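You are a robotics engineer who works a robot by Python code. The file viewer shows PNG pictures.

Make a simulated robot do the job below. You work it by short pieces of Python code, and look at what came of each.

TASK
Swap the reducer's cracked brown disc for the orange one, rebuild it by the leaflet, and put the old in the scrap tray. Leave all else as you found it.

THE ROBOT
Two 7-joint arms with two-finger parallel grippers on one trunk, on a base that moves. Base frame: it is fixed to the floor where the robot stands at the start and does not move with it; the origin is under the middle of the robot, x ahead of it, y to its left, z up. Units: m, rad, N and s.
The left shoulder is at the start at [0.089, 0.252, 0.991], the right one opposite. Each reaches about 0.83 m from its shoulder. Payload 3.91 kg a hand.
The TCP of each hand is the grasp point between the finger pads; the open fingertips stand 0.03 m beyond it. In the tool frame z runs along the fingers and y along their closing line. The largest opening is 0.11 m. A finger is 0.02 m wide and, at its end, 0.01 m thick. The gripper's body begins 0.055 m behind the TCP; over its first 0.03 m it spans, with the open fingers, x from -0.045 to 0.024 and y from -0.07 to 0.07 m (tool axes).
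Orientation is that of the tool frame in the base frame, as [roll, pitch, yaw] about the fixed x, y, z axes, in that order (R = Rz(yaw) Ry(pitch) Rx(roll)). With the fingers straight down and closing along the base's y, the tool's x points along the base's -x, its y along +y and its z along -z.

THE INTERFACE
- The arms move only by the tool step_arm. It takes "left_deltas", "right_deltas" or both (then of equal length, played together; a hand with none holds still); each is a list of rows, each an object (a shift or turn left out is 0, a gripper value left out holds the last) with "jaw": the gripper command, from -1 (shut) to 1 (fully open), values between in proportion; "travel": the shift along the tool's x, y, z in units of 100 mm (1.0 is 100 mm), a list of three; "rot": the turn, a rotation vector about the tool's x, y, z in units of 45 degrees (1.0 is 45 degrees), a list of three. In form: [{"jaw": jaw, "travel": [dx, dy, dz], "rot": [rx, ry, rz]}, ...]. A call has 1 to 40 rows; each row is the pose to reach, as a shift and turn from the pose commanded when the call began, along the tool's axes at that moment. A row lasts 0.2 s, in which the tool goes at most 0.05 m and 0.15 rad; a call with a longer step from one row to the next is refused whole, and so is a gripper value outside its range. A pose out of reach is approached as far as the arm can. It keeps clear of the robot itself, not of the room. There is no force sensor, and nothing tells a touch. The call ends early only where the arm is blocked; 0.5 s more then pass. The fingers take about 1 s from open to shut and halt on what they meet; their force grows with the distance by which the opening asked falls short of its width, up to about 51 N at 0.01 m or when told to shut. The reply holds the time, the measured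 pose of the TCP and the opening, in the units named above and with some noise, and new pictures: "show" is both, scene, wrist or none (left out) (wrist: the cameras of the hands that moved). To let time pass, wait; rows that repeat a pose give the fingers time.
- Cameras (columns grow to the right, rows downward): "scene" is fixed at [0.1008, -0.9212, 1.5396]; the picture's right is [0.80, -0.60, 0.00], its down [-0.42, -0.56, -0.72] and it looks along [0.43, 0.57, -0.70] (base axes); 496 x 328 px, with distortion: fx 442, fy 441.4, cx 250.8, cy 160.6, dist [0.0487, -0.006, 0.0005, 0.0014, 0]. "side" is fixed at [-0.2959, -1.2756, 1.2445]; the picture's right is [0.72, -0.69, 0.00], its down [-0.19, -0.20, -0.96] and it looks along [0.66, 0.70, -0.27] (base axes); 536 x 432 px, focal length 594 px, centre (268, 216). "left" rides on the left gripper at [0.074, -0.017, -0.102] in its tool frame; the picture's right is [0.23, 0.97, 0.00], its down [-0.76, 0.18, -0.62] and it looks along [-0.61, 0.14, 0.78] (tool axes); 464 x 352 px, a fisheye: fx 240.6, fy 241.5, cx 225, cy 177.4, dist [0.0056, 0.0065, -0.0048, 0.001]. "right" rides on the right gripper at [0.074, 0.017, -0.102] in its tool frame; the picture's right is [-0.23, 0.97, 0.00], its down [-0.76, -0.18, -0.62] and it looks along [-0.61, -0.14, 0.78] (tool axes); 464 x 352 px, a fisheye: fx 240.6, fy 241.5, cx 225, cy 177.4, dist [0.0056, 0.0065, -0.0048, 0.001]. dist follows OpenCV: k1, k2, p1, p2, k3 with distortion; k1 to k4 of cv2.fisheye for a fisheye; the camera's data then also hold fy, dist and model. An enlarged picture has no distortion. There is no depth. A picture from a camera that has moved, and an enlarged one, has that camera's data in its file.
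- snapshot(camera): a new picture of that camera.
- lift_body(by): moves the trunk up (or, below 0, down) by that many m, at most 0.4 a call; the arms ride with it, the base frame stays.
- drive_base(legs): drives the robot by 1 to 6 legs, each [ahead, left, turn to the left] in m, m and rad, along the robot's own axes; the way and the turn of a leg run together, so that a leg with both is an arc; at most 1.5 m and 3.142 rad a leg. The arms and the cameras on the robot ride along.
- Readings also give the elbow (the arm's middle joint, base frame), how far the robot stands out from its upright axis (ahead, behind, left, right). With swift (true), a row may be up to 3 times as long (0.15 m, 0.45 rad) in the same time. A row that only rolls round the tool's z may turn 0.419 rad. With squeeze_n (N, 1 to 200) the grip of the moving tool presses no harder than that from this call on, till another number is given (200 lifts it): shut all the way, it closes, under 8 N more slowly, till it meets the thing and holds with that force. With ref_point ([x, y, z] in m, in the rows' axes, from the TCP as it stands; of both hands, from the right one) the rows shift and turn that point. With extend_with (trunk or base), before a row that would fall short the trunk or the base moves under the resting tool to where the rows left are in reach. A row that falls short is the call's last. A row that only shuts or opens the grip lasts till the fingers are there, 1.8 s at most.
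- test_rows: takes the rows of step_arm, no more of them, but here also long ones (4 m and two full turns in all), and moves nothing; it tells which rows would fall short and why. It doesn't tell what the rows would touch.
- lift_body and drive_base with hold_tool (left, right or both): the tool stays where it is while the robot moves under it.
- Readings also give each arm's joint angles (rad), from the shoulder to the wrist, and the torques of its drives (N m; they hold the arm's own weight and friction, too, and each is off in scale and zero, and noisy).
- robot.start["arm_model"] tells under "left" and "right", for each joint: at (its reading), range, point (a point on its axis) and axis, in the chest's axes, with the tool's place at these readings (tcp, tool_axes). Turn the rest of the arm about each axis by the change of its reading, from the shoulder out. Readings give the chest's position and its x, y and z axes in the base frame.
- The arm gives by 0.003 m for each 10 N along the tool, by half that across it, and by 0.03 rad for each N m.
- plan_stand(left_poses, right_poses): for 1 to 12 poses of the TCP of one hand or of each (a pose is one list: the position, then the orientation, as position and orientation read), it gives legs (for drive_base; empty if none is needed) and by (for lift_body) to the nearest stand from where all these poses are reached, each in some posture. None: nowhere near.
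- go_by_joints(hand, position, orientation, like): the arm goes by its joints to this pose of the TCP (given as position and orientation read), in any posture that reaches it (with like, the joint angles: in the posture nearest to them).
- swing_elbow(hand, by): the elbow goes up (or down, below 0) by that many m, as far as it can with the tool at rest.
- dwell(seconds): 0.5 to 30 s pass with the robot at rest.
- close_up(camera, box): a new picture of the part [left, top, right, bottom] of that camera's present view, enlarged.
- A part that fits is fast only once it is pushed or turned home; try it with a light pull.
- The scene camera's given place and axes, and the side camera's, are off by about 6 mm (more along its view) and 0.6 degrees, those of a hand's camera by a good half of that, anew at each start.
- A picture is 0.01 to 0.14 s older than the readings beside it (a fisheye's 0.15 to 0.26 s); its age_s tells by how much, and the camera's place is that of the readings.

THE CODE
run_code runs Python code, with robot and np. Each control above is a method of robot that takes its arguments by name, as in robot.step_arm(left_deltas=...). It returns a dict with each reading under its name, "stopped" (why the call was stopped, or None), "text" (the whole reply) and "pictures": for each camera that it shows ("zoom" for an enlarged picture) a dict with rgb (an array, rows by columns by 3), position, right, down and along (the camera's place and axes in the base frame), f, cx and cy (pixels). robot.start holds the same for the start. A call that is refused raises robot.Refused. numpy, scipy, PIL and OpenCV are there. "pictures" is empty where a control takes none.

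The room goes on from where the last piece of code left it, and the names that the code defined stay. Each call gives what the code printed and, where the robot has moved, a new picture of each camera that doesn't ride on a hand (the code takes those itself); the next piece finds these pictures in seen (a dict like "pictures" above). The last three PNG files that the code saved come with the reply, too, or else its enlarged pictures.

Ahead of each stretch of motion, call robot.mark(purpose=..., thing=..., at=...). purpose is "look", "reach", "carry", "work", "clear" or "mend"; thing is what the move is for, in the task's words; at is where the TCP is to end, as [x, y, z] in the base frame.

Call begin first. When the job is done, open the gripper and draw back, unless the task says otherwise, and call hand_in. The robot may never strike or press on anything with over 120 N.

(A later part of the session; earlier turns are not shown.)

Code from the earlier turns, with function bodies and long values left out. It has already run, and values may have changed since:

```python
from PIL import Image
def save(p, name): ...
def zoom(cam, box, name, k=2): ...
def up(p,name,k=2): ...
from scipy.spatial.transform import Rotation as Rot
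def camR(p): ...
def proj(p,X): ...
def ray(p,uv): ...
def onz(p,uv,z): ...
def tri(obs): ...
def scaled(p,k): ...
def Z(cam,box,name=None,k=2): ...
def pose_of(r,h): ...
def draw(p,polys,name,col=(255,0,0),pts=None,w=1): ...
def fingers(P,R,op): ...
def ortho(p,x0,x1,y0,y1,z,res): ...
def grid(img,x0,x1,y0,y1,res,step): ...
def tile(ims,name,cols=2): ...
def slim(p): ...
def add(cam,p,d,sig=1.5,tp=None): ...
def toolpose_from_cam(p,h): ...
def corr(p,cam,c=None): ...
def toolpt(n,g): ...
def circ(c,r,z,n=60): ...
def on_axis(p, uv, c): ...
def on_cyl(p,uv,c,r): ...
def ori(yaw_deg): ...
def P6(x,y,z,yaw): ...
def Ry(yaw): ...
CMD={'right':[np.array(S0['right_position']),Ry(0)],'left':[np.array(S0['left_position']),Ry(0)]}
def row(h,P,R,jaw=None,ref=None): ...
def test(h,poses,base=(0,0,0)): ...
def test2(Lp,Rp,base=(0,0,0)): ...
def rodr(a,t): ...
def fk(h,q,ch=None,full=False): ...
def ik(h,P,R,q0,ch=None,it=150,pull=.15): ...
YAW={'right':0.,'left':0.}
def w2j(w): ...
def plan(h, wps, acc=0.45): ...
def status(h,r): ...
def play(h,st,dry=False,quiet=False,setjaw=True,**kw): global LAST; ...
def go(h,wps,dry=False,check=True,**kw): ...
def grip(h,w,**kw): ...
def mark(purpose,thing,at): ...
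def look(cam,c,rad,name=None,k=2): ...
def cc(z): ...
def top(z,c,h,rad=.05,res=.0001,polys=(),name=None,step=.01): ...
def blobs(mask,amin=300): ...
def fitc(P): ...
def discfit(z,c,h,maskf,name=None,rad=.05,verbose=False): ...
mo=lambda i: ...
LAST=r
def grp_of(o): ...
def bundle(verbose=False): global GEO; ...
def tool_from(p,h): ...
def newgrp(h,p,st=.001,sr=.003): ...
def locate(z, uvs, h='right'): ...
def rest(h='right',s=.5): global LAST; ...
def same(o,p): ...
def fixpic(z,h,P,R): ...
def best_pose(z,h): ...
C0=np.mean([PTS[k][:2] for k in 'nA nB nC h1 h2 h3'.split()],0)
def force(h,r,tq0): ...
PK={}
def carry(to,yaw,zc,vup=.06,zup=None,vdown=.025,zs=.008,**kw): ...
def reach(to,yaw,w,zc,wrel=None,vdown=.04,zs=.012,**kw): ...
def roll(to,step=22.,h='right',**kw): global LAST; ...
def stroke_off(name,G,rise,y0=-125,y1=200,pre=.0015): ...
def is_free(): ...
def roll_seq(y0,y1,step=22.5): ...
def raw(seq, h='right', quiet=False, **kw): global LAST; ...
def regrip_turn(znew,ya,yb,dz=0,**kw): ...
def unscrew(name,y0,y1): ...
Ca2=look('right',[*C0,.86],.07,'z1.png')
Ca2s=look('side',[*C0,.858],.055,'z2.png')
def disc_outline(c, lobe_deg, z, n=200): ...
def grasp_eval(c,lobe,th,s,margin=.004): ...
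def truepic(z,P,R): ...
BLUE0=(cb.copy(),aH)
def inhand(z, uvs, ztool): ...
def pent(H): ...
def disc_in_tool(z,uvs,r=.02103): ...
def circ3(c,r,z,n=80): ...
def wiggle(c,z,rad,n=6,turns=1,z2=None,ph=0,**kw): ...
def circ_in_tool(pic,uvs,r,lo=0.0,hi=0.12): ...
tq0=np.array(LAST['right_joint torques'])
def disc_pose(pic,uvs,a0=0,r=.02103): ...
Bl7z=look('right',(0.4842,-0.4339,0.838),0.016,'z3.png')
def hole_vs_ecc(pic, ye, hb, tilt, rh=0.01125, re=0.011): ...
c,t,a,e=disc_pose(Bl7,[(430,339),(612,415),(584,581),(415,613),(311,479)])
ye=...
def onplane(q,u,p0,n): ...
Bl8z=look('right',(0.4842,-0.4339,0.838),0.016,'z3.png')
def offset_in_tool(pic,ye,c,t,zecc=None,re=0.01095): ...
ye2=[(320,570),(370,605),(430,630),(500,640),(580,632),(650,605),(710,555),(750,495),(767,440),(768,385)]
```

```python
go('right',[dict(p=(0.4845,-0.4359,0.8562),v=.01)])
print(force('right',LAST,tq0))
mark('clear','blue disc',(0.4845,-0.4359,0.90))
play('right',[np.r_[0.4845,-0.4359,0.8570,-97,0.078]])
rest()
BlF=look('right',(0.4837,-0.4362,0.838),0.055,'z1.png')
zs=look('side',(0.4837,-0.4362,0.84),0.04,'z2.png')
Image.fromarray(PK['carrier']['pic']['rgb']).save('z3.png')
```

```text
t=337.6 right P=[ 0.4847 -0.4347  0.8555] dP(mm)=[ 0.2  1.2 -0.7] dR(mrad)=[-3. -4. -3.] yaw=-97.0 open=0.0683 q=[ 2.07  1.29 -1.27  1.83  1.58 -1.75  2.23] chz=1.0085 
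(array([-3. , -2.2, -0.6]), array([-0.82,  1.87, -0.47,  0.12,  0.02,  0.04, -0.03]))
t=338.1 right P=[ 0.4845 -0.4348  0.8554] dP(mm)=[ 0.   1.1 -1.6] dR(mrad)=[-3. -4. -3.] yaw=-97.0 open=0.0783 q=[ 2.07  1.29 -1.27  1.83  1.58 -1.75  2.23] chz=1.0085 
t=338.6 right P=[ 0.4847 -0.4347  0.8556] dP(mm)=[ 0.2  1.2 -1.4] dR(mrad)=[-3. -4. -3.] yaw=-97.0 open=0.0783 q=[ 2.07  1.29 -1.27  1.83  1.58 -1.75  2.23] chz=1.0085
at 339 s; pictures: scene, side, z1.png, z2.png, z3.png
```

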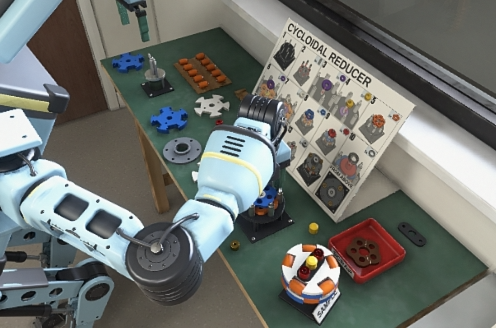

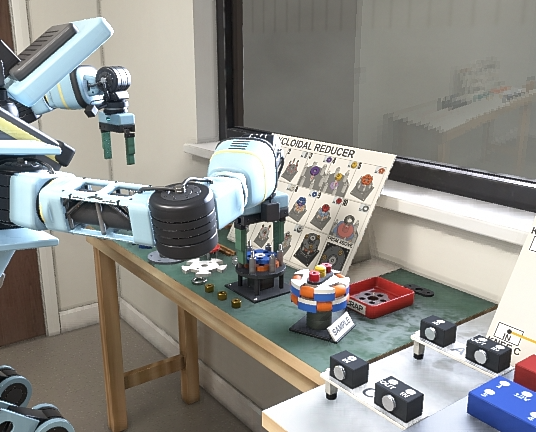

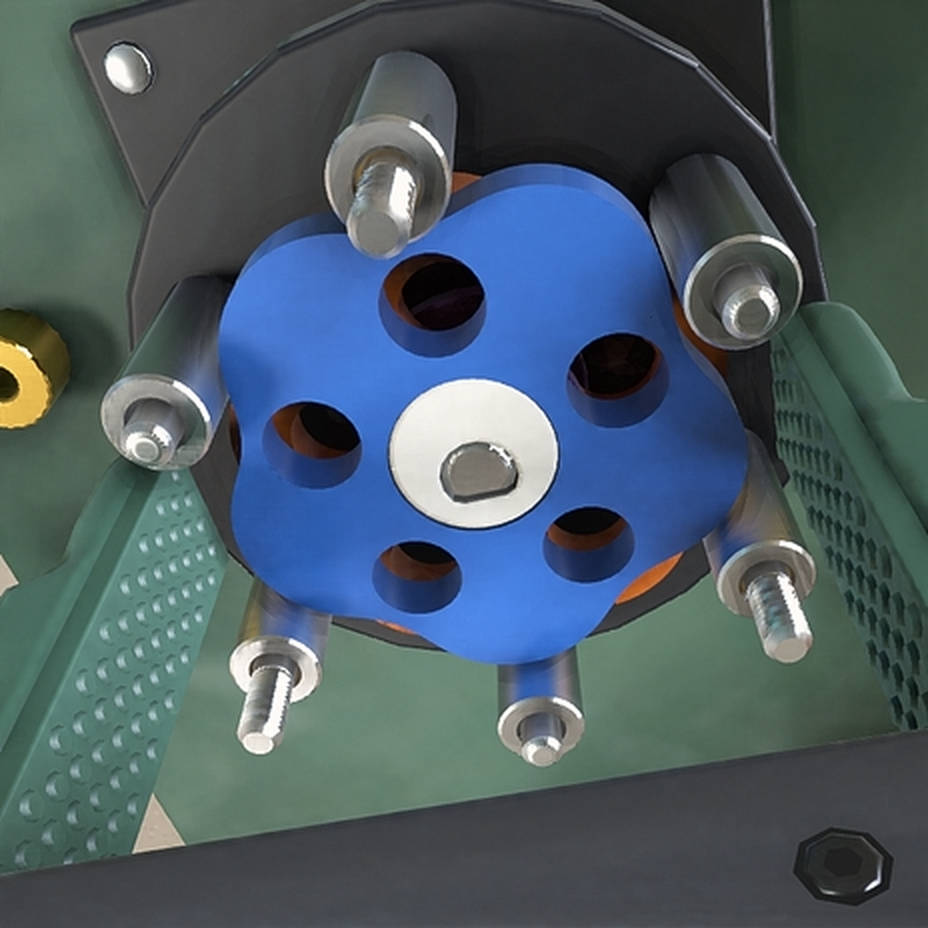

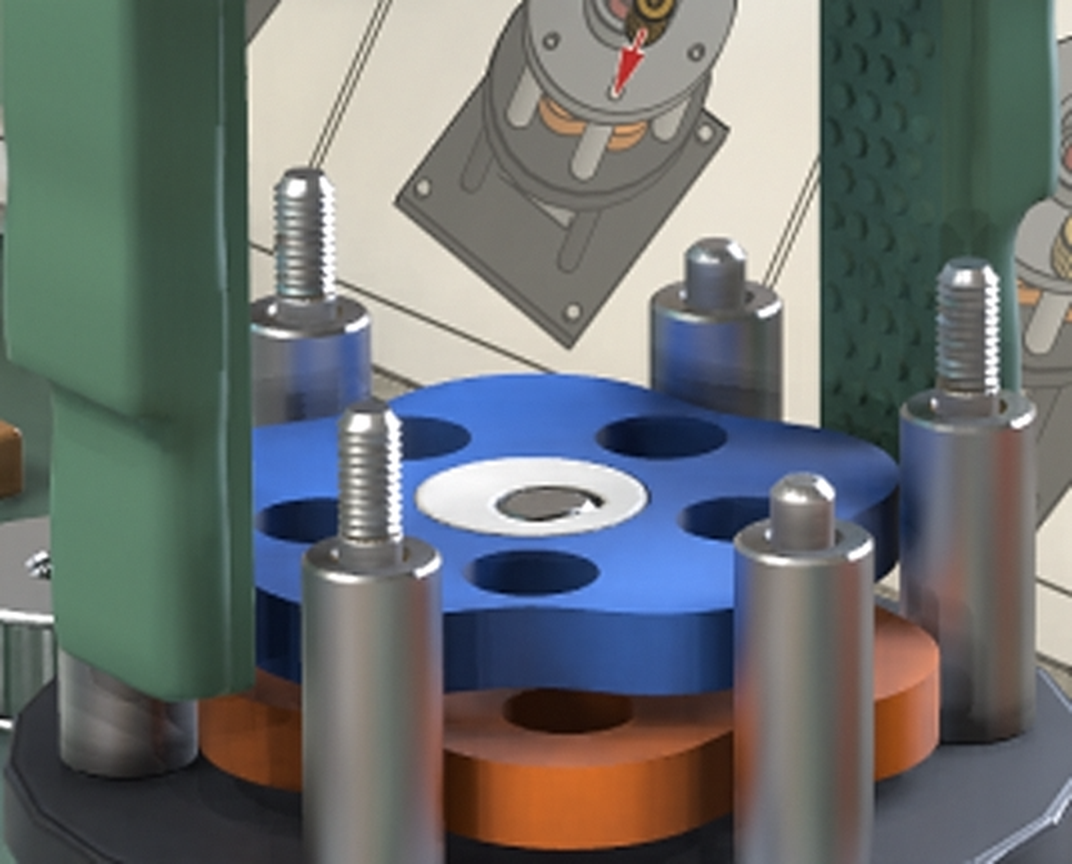

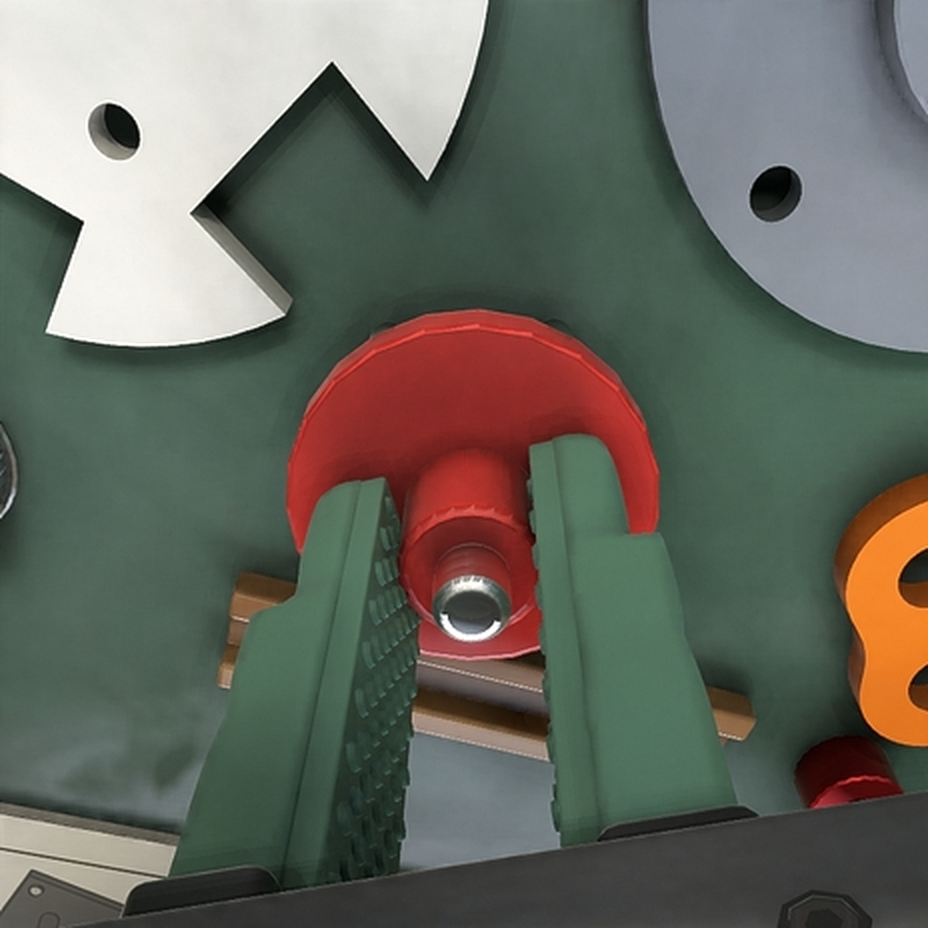

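```python
P,R=locate(BlF,dict(pB=(378,232),p2=(752,317),p1=(145,447),pA=(258,740),pC=(789,645),p3=(542,754)))
q=corr(truepic(BlF,P,R),'right')
BLUE1=np.array([onz(q,u,0.8337)[:2] for u in [(432,305),(618,380),(589,544),(417,577),(312,445)]]); print(pent(BLUE1), pent(BLUE0) if np.ndim(BLUE0)==2 else BLUE0)
print('hole r',np.linalg.norm(onz(q,(378,303),0.8337)-onz(q,(487,303),0.8337))/2)
mark('reach','red carrier',(0.532,-0.202,0.8172))
go('right',[dict(z=0.870,v=.06,r=.002),dict(z=0.905,v=.15,r=.012),dict(p=(0.532,-0.202,0.895),yaw=23,w=0.034,r=.02),dict(z=0.835,v=.12,r=.002),dict(z=0.8172,v=.05)])
rest()
Ca5=look('right',(0.532,-0.202,0.795),0.05,'z1.png')
Image.fromarray(Ca2['rgb']).save('z2.png'); Image.fromarray(Ca2s['rgb']).save('z3.png')
```

```text
locate: P [ 0.4837 -0.4358  0.8572] rot [-4.9 -2.7 -1.5] rms px 1.03 cmd [ 0.4845 -0.4359  0.857 ]
Traceback (most recent call last):
  File "code126", line 4, in <module>
    BLUE1=np.array([onz(q,u,0.8337)[:2] for u in [(432,305),(618,380),(589,544),(417,577),(312,445)]]); print(pent(BLUE1), pent(BLUE0) if np.ndim(BLUE0)==2 else BLUE0)
                                                                                                                                          ~~~~~~~^^^^^^^
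ValueError: setting an array element with a sequence. The requested array has an inhomogeneous shape after 1 dimensions. The detected shape was (2,) + inhomogeneous part.
at 339 s; pictures: none, as the robot has not moved
```

```python
print(pent(BLUE1),BLUE0)
print('hole r',np.linalg.norm(onz(q,(378,303),0.8337)-onz(q,(487,303),0.8337))/2)
mark('reach','red carrier',(0.532,-0.202,0.8172))
go('right',[dict(z=0.870,v=.06,r=.002),dict(z=0.905,v=.15,r=.012),dict(p=(0.532,-0.202,0.895),yaw=23,w=0.034,r=.02),dict(z=0.835,v=.12,r=.002),dict(z=0.8172,v=.05)])
rest()
Ca5=look('right',(0.532,-0.202,0.795),0.05,'z1.png')
Image.fromarray(Ca2['rgb']).save('z2.png'); Image.fromarray(Ca2s['rgb']).save('z3.png')
```

```text
(array([ 0.484 , -0.4337]), np.float64(0.02111005273100116), np.float64(10.84098336917555)) (array([ 0.4843, -0.4331]), np.float64(10.917981119884896))
hole r 0.006469375200167065
t=343.6 right P=[ 0.5328 -0.2027  0.8164] dP(mm)=[ 0.8 -0.7 -0.8] dR(mrad)=[-0. -1.  1.] yaw=23.0 open=0.0346 q=[ 2.09  0.74 -1.41  1.79  1.52 -1.68  0.65] chz=1.0088 
t=344.1 right P=[ 0.5325 -0.2027  0.8167] dP(mm)=[ 0.5 -0.7 -0.5] dR(mrad)=[-0. -1.  1.] yaw=23.0 open=0.0346 q=[ 2.09  0.74 -1.4   1.8   1.52 -1.68  0.65] chz=1.0088
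at 344 s; pictures: scene, side, z1.png, z2.png, z3.png
```

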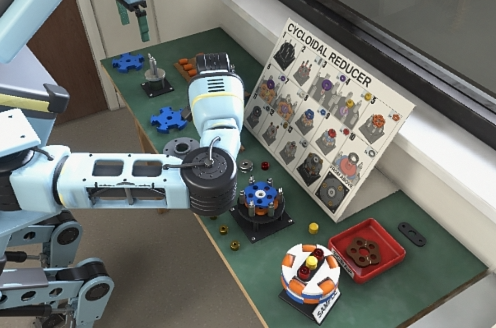

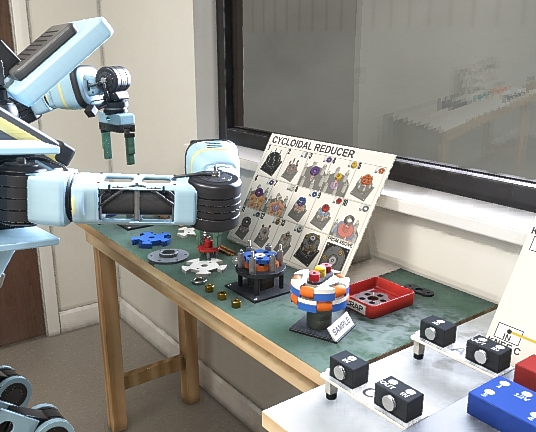

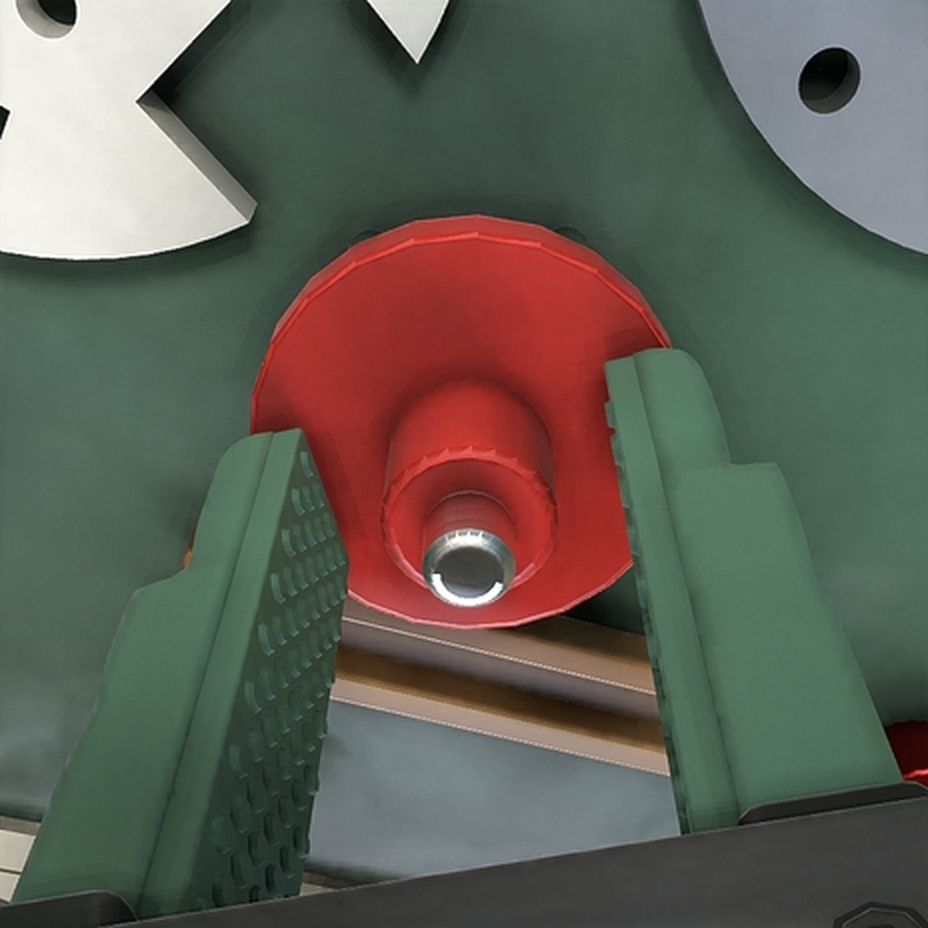

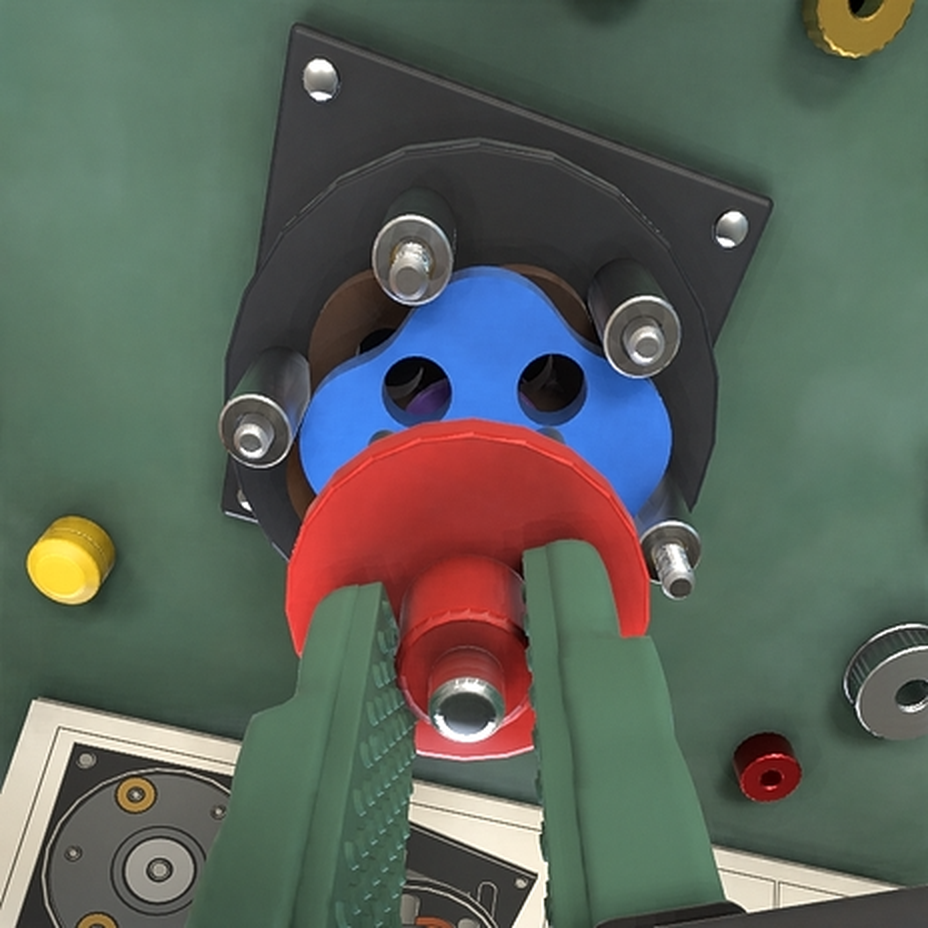

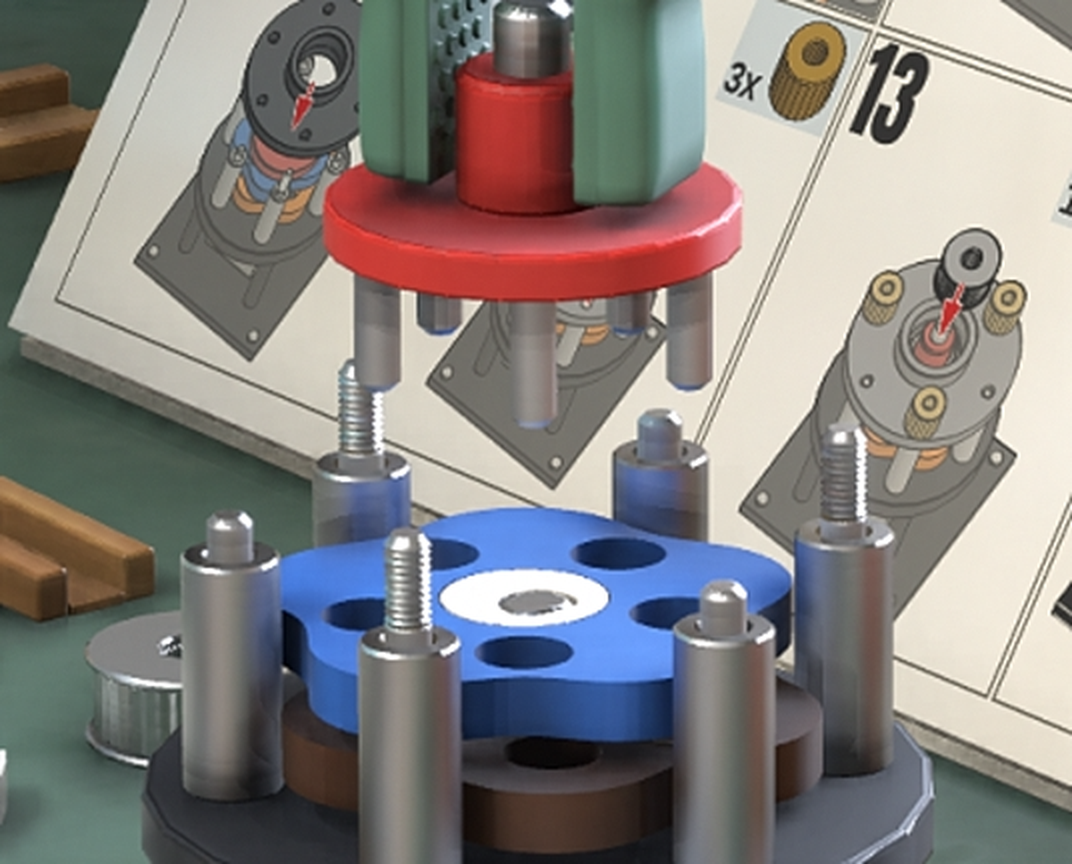

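```python
zt=0.8167-(0.8172-(0.8725-0.865))
print(zt)
for z_ in (0.007,0.0075,0.008): print(z_,inhand(Ca5,[(468,572)],z_),inhand(Ca2,[(467,712)],z_),inhand(PK['carrier']['pic'],[(471,611)],z_))
rimc=[(253,410),(262,370),(305,290),(380,247),(475,235),(570,255),(640,315),(630,570),(560,612),(465,630),(385,617)]
print(fitc(inhand(Ca5,rimc,0.032)),fitc(inhand(Ca5,rimc,0.033)))
print('pins',inhand(Ca5,[(368,238),(568,235)],0.056),inhand(Ca2,[(383,437),(550,435)],0.056))
```

```text
0.007000000000000006
0.007 [[0.0006 0.    ]] [[0.0005 0.0001]] [[ 0.0005 -0.    ]]
0.0075 [[ 0.0002 -0.    ]] [[0.0002 0.    ]] [[ 0.0002 -0.0001]]
0.008 [[-0.0001 -0.0001]] [[-0.0001 -0.0001]] [[-0.0001 -0.0002]]
(array([ 0.0009, -0.0001]), np.float64(0.026612847445468726)) (array([ 0.0004, -0.0002]), np.float64(0.026816642939433224))
pins [[ 0.0214 -0.0086]
 [ 0.016   0.0164]] [[ 0.0213 -0.0087]
 [ 0.0158  0.0165]]
at 344 s; pictures: none, as the robot has not moved
```

```python
grip('right',0.0,squeeze_n=25)
assert 0.017<LAST['right_opening']<0.022
mark('carry','red carrier',(0.4837,-0.4362,0.8725))
go('right',[dict(z=0.829,v=.04,r=.002),dict(z=0.928,v=.14,r=.025),dict(p=(0.4838,-0.4356,0.928),r=.008,v=.18),dict(z=0.8935,v=.06)])
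rest(); tq0=np.array(LAST['right_joint torques'])
Ca6=look('right',(0.4837,-0.4362,0.855),0.06,'z1.png')
zs=look('side',(0.4837,-0.4362,0.845),0.045,'z2.png')
zc=look('scene',(0.4837,-0.4362,0.845),0.045,'z3.png')
```

```text
t=345.4 right P=[ 0.5326 -0.2028  0.8168] dP(mm)=[ 0.6 -0.8 -0.4] dR(mrad)=[-0. -1.  1.] yaw=23.0 open=0.0187 q=[ 2.09  0.74 -1.4   1.8   1.52 -1.68  0.65] chz=1.0088 
t=348.8 right P=[ 0.4835 -0.4355  0.8931] dP(mm)=[-0.3  0.1 -0.4] dR(mrad)=[-0. -1.  1.] yaw=23.0 open=0.0187 q=[ 2.25  1.28 -1.37  1.8   1.64 -1.81  0.13] chz=1.0078 
t=349.3 right P=[ 0.4834 -0.4355  0.8932] dP(mm)=[-0.4  0.1 -0.3] dR(mrad)=[-0. -1.  1.] yaw=23.0 open=0.0187 q=[ 2.25  1.28 -1.37  1.8   1.64 -1.81  0.13] chz=1.0078
at 349 s; pictures: scene, side, z1.png, z2.png, z3.png
```

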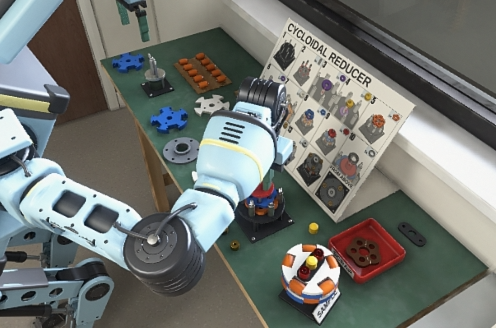

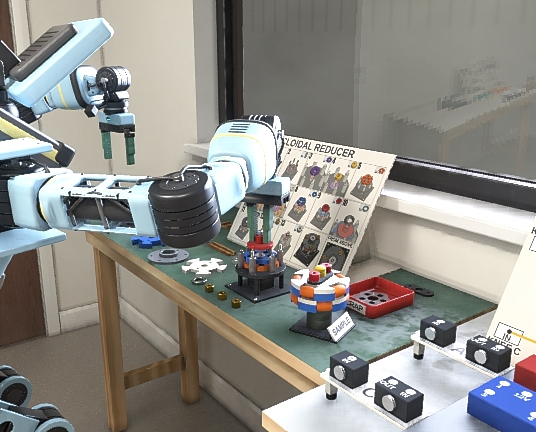

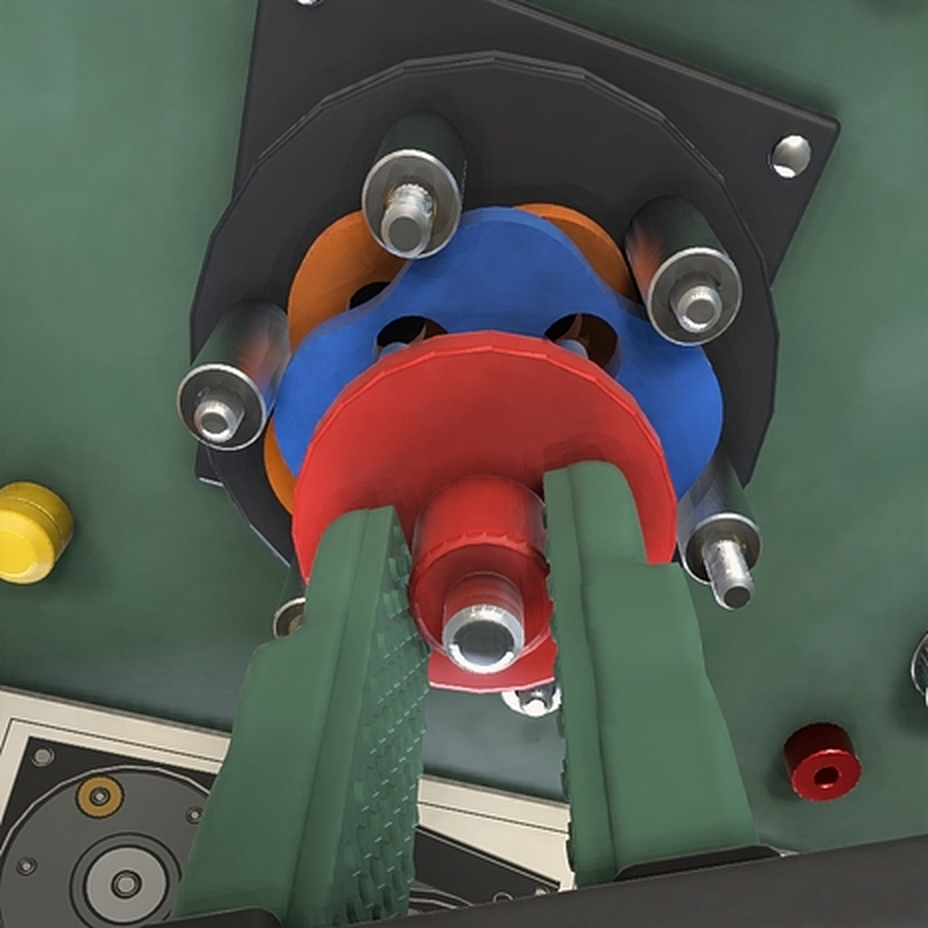

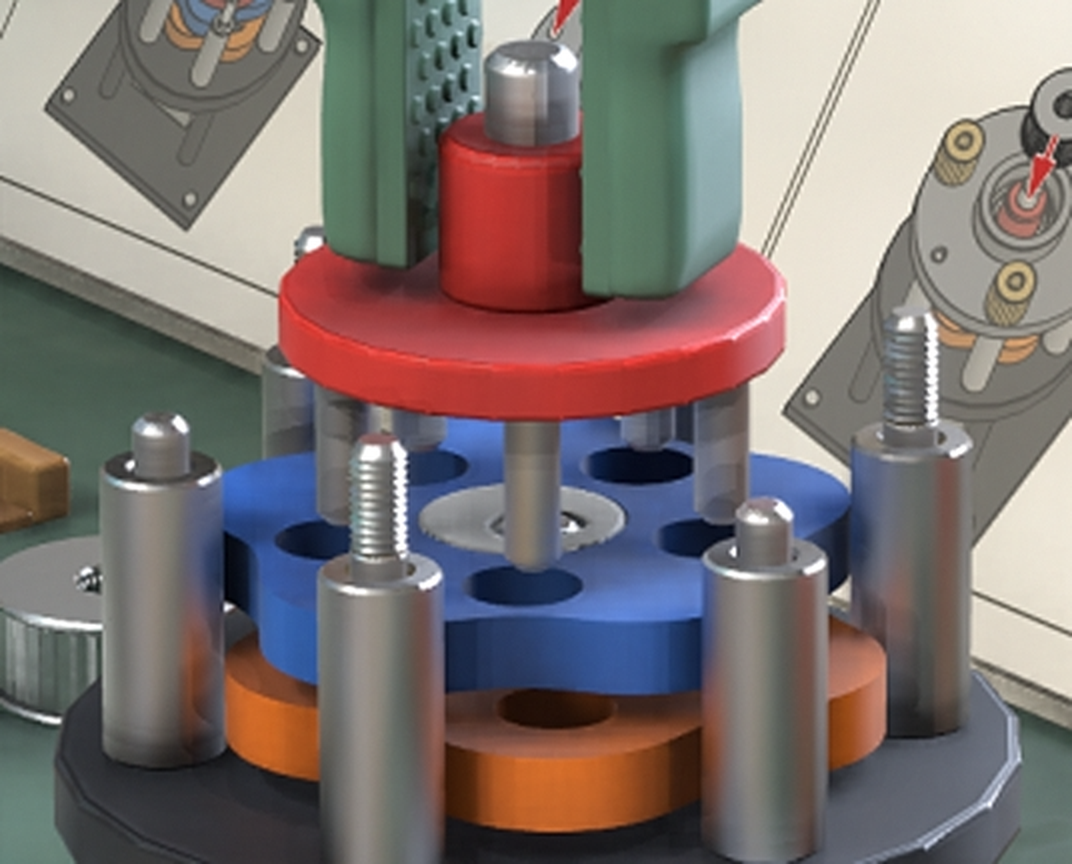

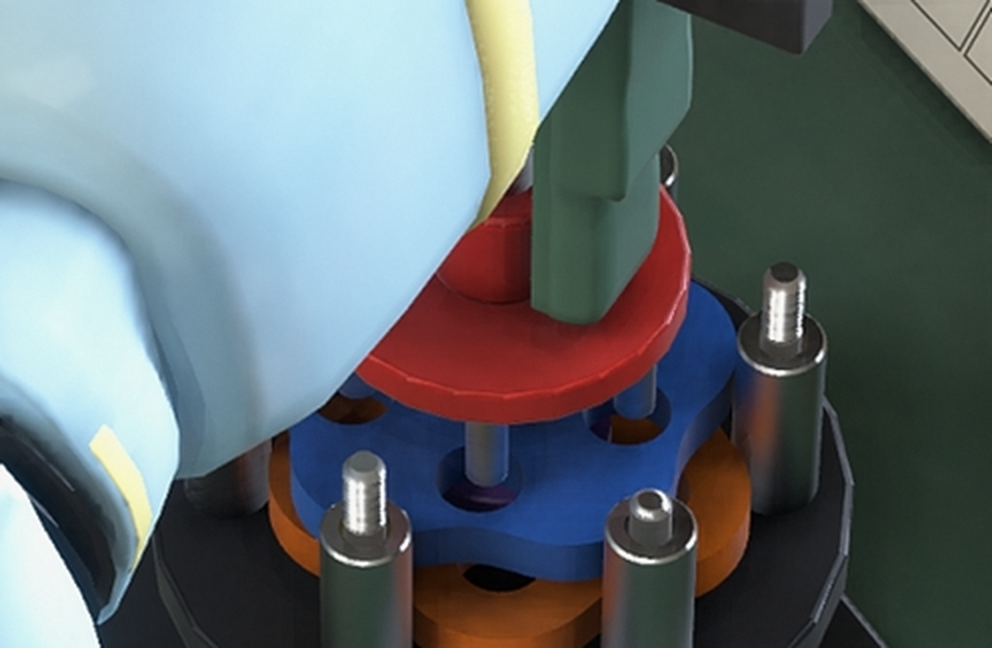

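```python
P,R=locate(Ca6,dict(pA=(404,235),p1=(699,308),p3=(214,422),pB=(736,595),p2=(536,707)))
c=np.r_[inhand(Ca6,[(483,641)],0.0077)[0],0.0077]; print(c,P+R@c,P+R@(c+[0,0,0.049]))
q=cc(zs); print([proj(q,[np.r_[C0[:2],z]]) for z in (0.8337,0.86,0.885)])
```

```text
locate: P [ 0.4839 -0.4356  0.8937] rot [ 1.8 -2.3 -0.4] rms px 1.3 cmd [ 0.4838 -0.4356  0.8935]
[ 0.0005 -0.      0.0077] [ 0.4834 -0.4357  0.886 ] [ 0.4835 -0.4356  0.837 ]
[array([[538.1651, 524.2065]]), array([[536.7081, 289.1691]]), array([[535.307 ,  63.1378]])]
at 349 s; pictures: none, as the robot has not moved
```

```python
go('right',[dict(z=0.888,v=.015,r=.001),dict(p=(0.4842,-0.4363,0.882),v=.012,r=.001),dict(z=0.8755,v=.01)])
print(force('right',LAST,tq0))
if LAST['right_position'][2]-CMD['right'][0][2]<0.0018:
    go('right',[dict(z=0.8712,v=.012)])
rest(); print(force('right',LAST,tq0))
Ca7=look('right',(0.4837,-0.4362,0.845),0.06,'z1.png')
zs=look('side',(0.4837,-0.4362,0.84),0.04,'z2.png')
```

```text
t=351.4 right P=[ 0.4847 -0.4369  0.8751] dP(mm)=[ 0.5 -0.6 -0.4] dR(mrad)=[-0. -1.  1.] yaw=23.0 open=0.0187 q=[ 2.21  1.29 -1.38  1.81  1.62 -1.77  0.13] chz=1.0078 
(array([-3.6, -1.5,  0.4]), array([-0.57,  1.66,  0.05,  0.47,  0.04, -0.04,  0.04]))
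t=352.0 right P=[ 0.4855 -0.4361  0.8727] dP(mm)=[1.3 0.2 1.5] dR(mrad)=[ 1. -3.  1.] yaw=23.0 open=0.0187 q=[ 2.2   1.29 -1.38  1.82  1.62 -1.76  0.13] chz=1.0078 
t=352.5 right P=[ 0.4854 -0.4361  0.8727] dP(mm)=[1.2 0.2 1.5] dR(mrad)=[-0. -1.  1.] yaw=23.0 open=0.0187 q=[ 2.2   1.29 -1.38  1.82  1.62 -1.76  0.13] chz=1.0078 
(array([-3.1, -1.4, -2. ]), array([-1.14,  1.46, -1.13,  0.35,  0.06, -0.07,  0.05]))
at 353 s; pictures: scene, side, z1.png, z2.png
```

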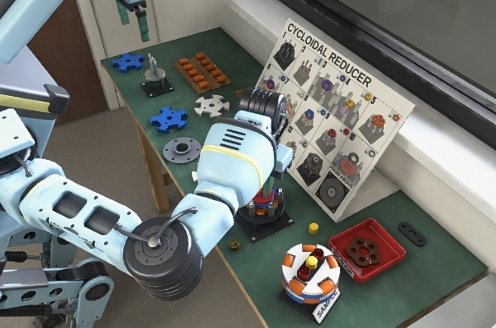

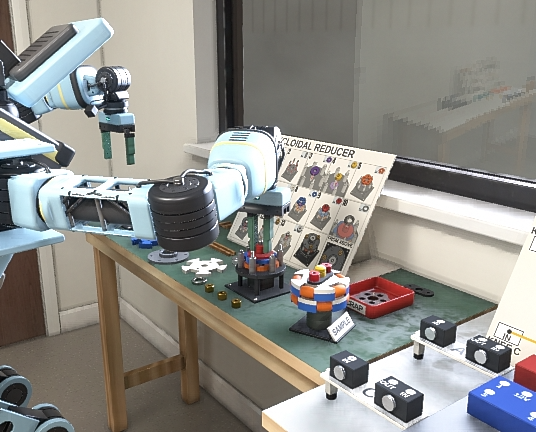

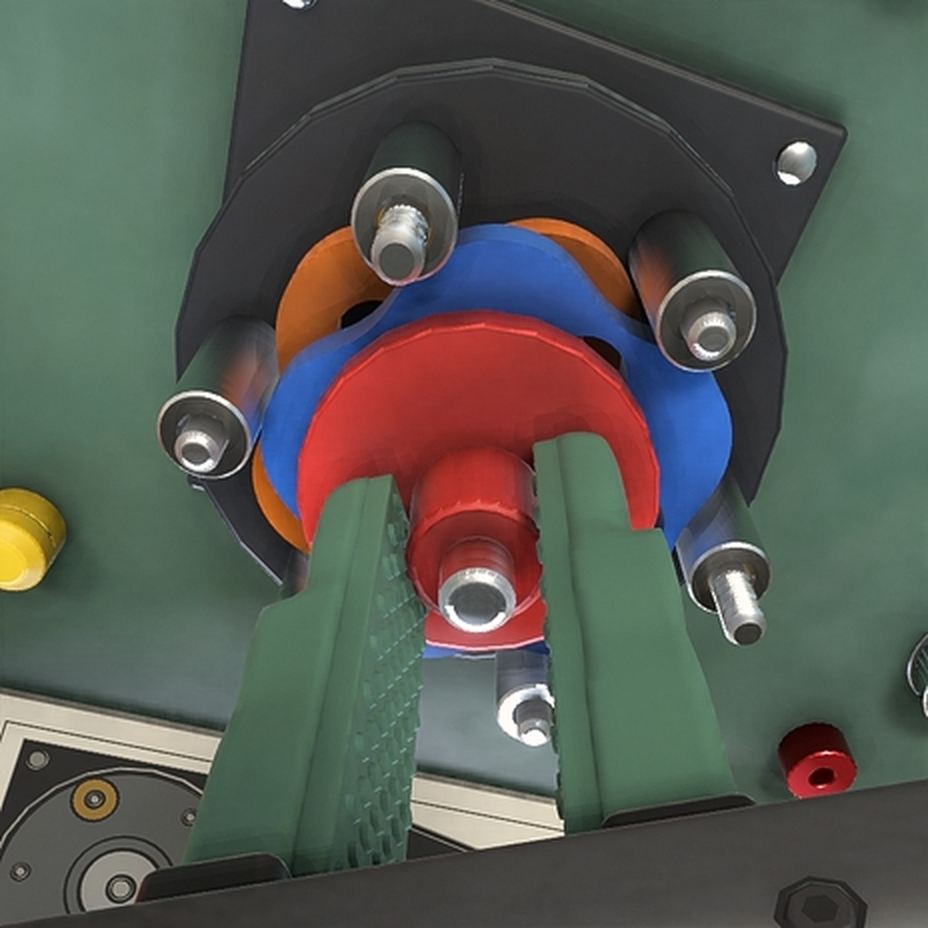

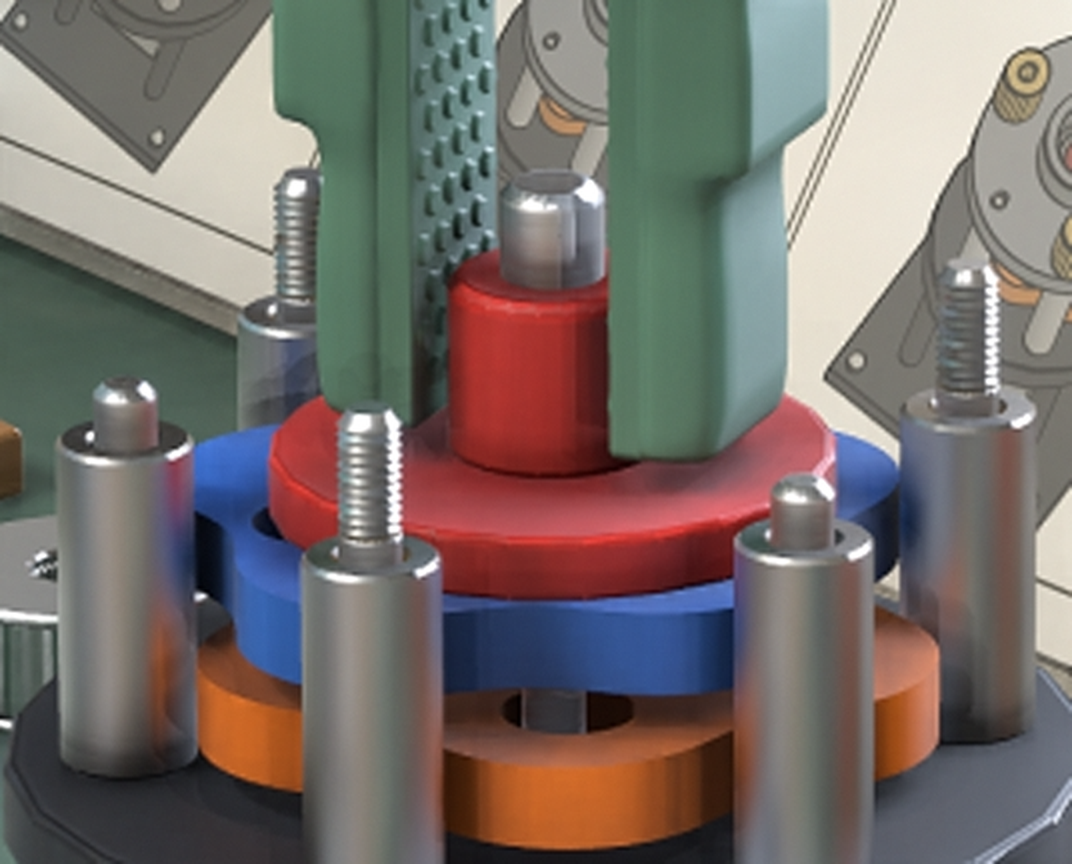

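```python
P,R=locate(Ca7,dict(pA=(396,262),p1=(711,338),p3=(197,452),pB=(747,631),p2=(534,735)))
c=np.r_[inhand(Ca7,[(476,603)],0.0077)[0],0.0077]; print(c,P+R@c)
q=cc(zs); print(proj(q,[np.r_[C0[:2],0.865]]), onz(q,(553,180),0.865))
Image.fromarray(PK['bearing']['pic']['rgb']).save('z1.png')
```

```text
locate: P [ 0.4843 -0.4362  0.8734] rot [ 0.4 -3.1  0.9] rms px 0.88 cmd [ 0.4842 -0.4363  0.8712]
[ 0.0003 -0.0001  0.0077] [ 0.484  -0.4364  0.8657]
[[547.2216 188.2222]] [ 0.4858 -0.4347  0.865 ]
at 353 s; pictures: z1.png
```

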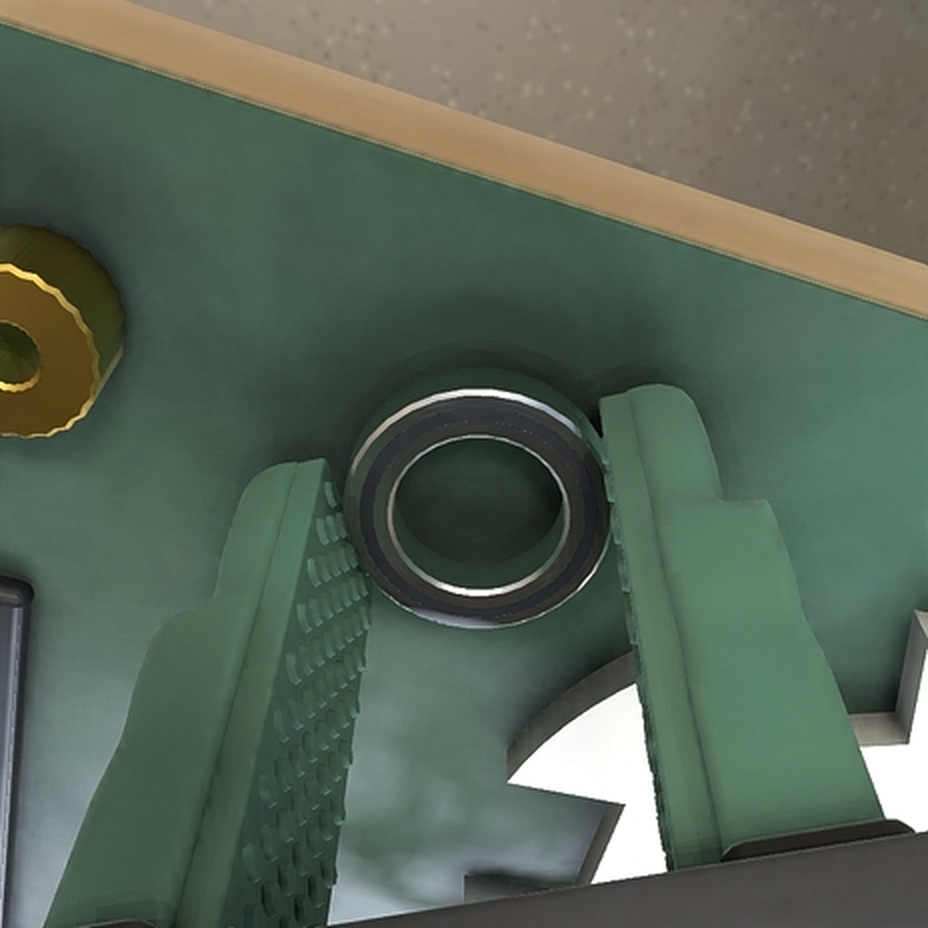

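```python
mark('clear','red carrier',(0.484,-0.4363,0.905))
play('right',[np.r_[0.4840,-0.4362,0.8728,23,0.032]],quiet=True)
mark('reach','bearing',(0.412,-0.320,0.7912))
go('right',[dict(z=0.884,v=.06,r=.002),dict(z=0.912,v=.15,r=.012),dict(p=(0.412,-0.320,0.905),w=0.043,r=.02),dict(z=0.804,v=.14,r=.002),dict(z=0.7912,v=.04)])
rest()
Be5=look('right',(0.412,-0.320,0.767),0.035,'z1.png')
zs=look('side',(0.4837,-0.4362,0.84),0.04,'z2.png')
```

```text
t=355.9 right P=[ 0.4122 -0.3197  0.7906] dP(mm)=[ 0.2  0.3 -0.6] dR(mrad)=[ 1. -1.  1.] yaw=23.0 open=0.0426 q=[ 2.05  1.26 -1.47  2.25  1.52 -1.57  0.58] chz=1.0096 
t=356.4 right P=[ 0.4119 -0.3197  0.7907] dP(mm)=[-0.1  0.3 -0.5] dR(mrad)=[ 1. -1.  1.] yaw=23.0 open=0.0426 q=[ 2.05  1.26 -1.47  2.25  1.52 -1.57  0.58] chz=1.0096
at 356 s; pictures: scene, side, z1.png, z2.png
```

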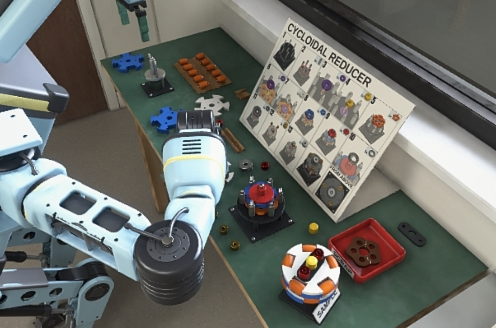

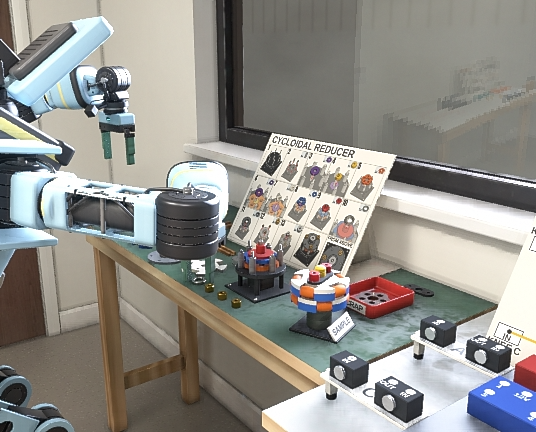

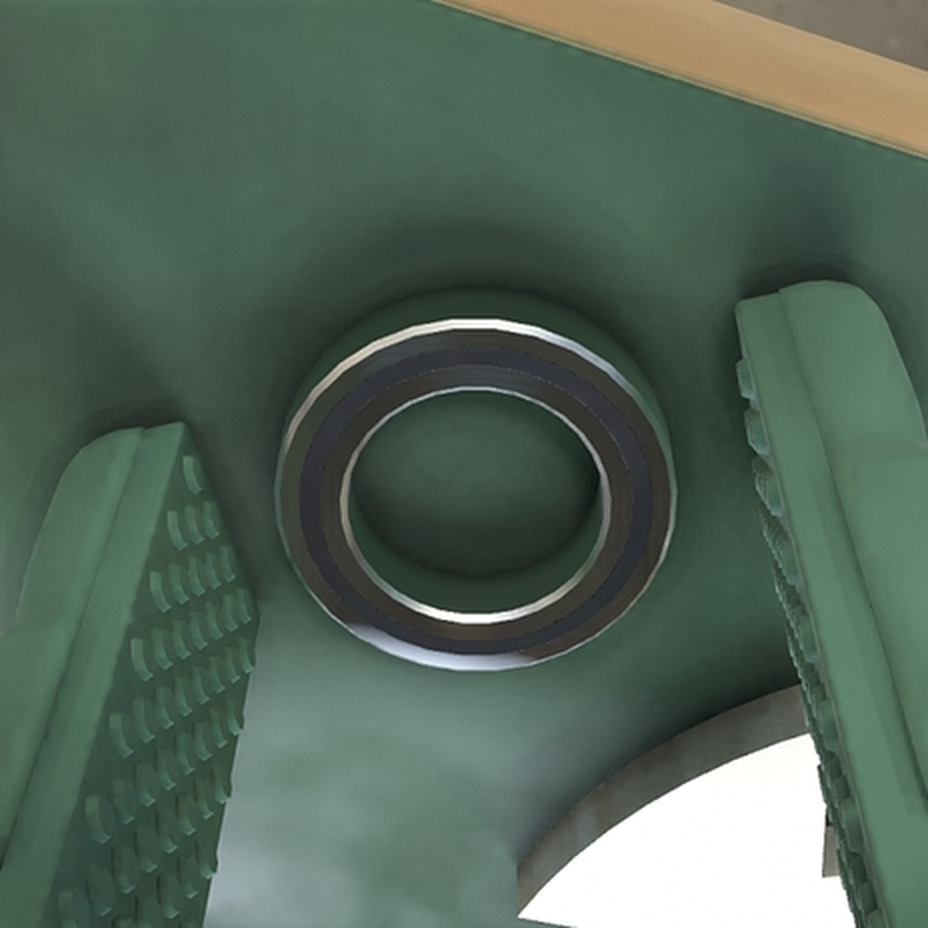

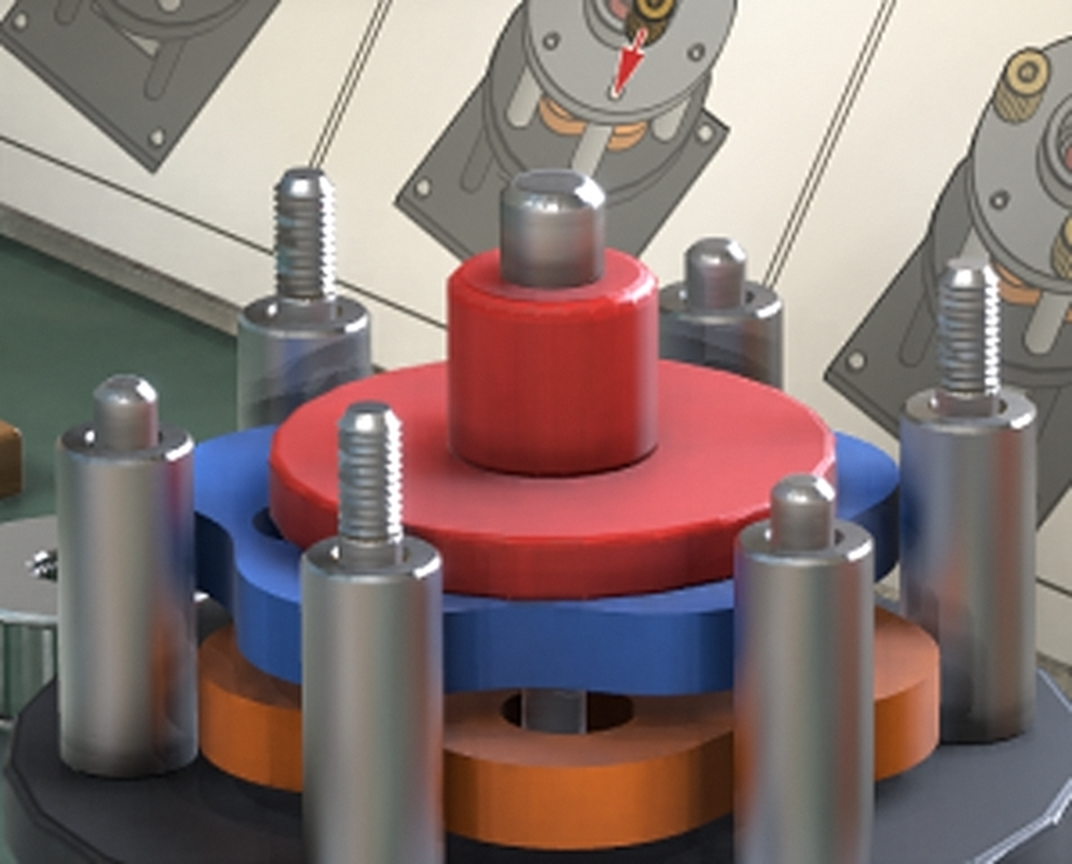

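```python
inner=[(340,505),(360,435),(415,395),(475,386),(540,398),(592,440),(611,505),(595,570),(540,612),(475,624),(410,610),(360,570)]
cb=fitc(inhand(Be5,inner,0.0232)); print(cb)
grip('right',0.0,squeeze_n=25)
assert 0.029<LAST['right_opening']<0.033
off=Ry(23)@np.r_[cb[0][0],0,0]; tB=np.array([0.4840,-0.4364])-off[:2]; print(tB)
mark('carry','bearing',(tB[0],tB[1],0.8715))
go('right',[dict(z=0.802,v=.03,r=.002),dict(z=0.912,v=.14,r=.02),dict(p=(tB[0],tB[1],0.912),r=.008,v=.16),dict(z=0.8885,v=.06)])
rest(); tq0=np.array(LAST['right_joint torques'])
Be6=look('right',(0.4837,-0.4362,0.855),0.06,'z1.png')
zs=look('side',(0.4837,-0.4362,0.85),0.04,'z2.png')
Be6z=look('right',(0.4837,-0.4362,0.862),0.022,'z3.png')
```

```text
(array([ 0.0004, -0.0005]), np.float64(0.010849660758945594))
t=357.5 right P=[ 0.4119 -0.3197  0.7907] dP(mm)=[-0.1  0.3 -0.5] dR(mrad)=[ 1. -1.  1.] yaw=23.0 open=0.0311 q=[ 2.05  1.26 -1.47  2.25  1.52 -1.57  0.58] chz=1.0096 
[ 0.4844 -0.4362]
t=360.5 right P=[ 0.484  -0.4366  0.8876] dP(mm)=[-0.4 -0.4 -0.9] dR(mrad)=[-0. -1.  1.] yaw=23.0 open=0.0311 q=[ 2.24  1.28 -1.38  1.81  1.64 -1.79  0.13] chz=1.0086 
t=361.0 right P=[ 0.484  -0.4363  0.8878] dP(mm)=[-0.4 -0.1 -0.7] dR(mrad)=[ 1. -1.  1.] yaw=23.0 open=0.0311 q=[ 2.24  1.28 -1.38  1.81  1.64 -1.79  0.13] chz=1.0086
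at 361 s; pictures: scene, side, z1.png, z2.png, z3.png
```

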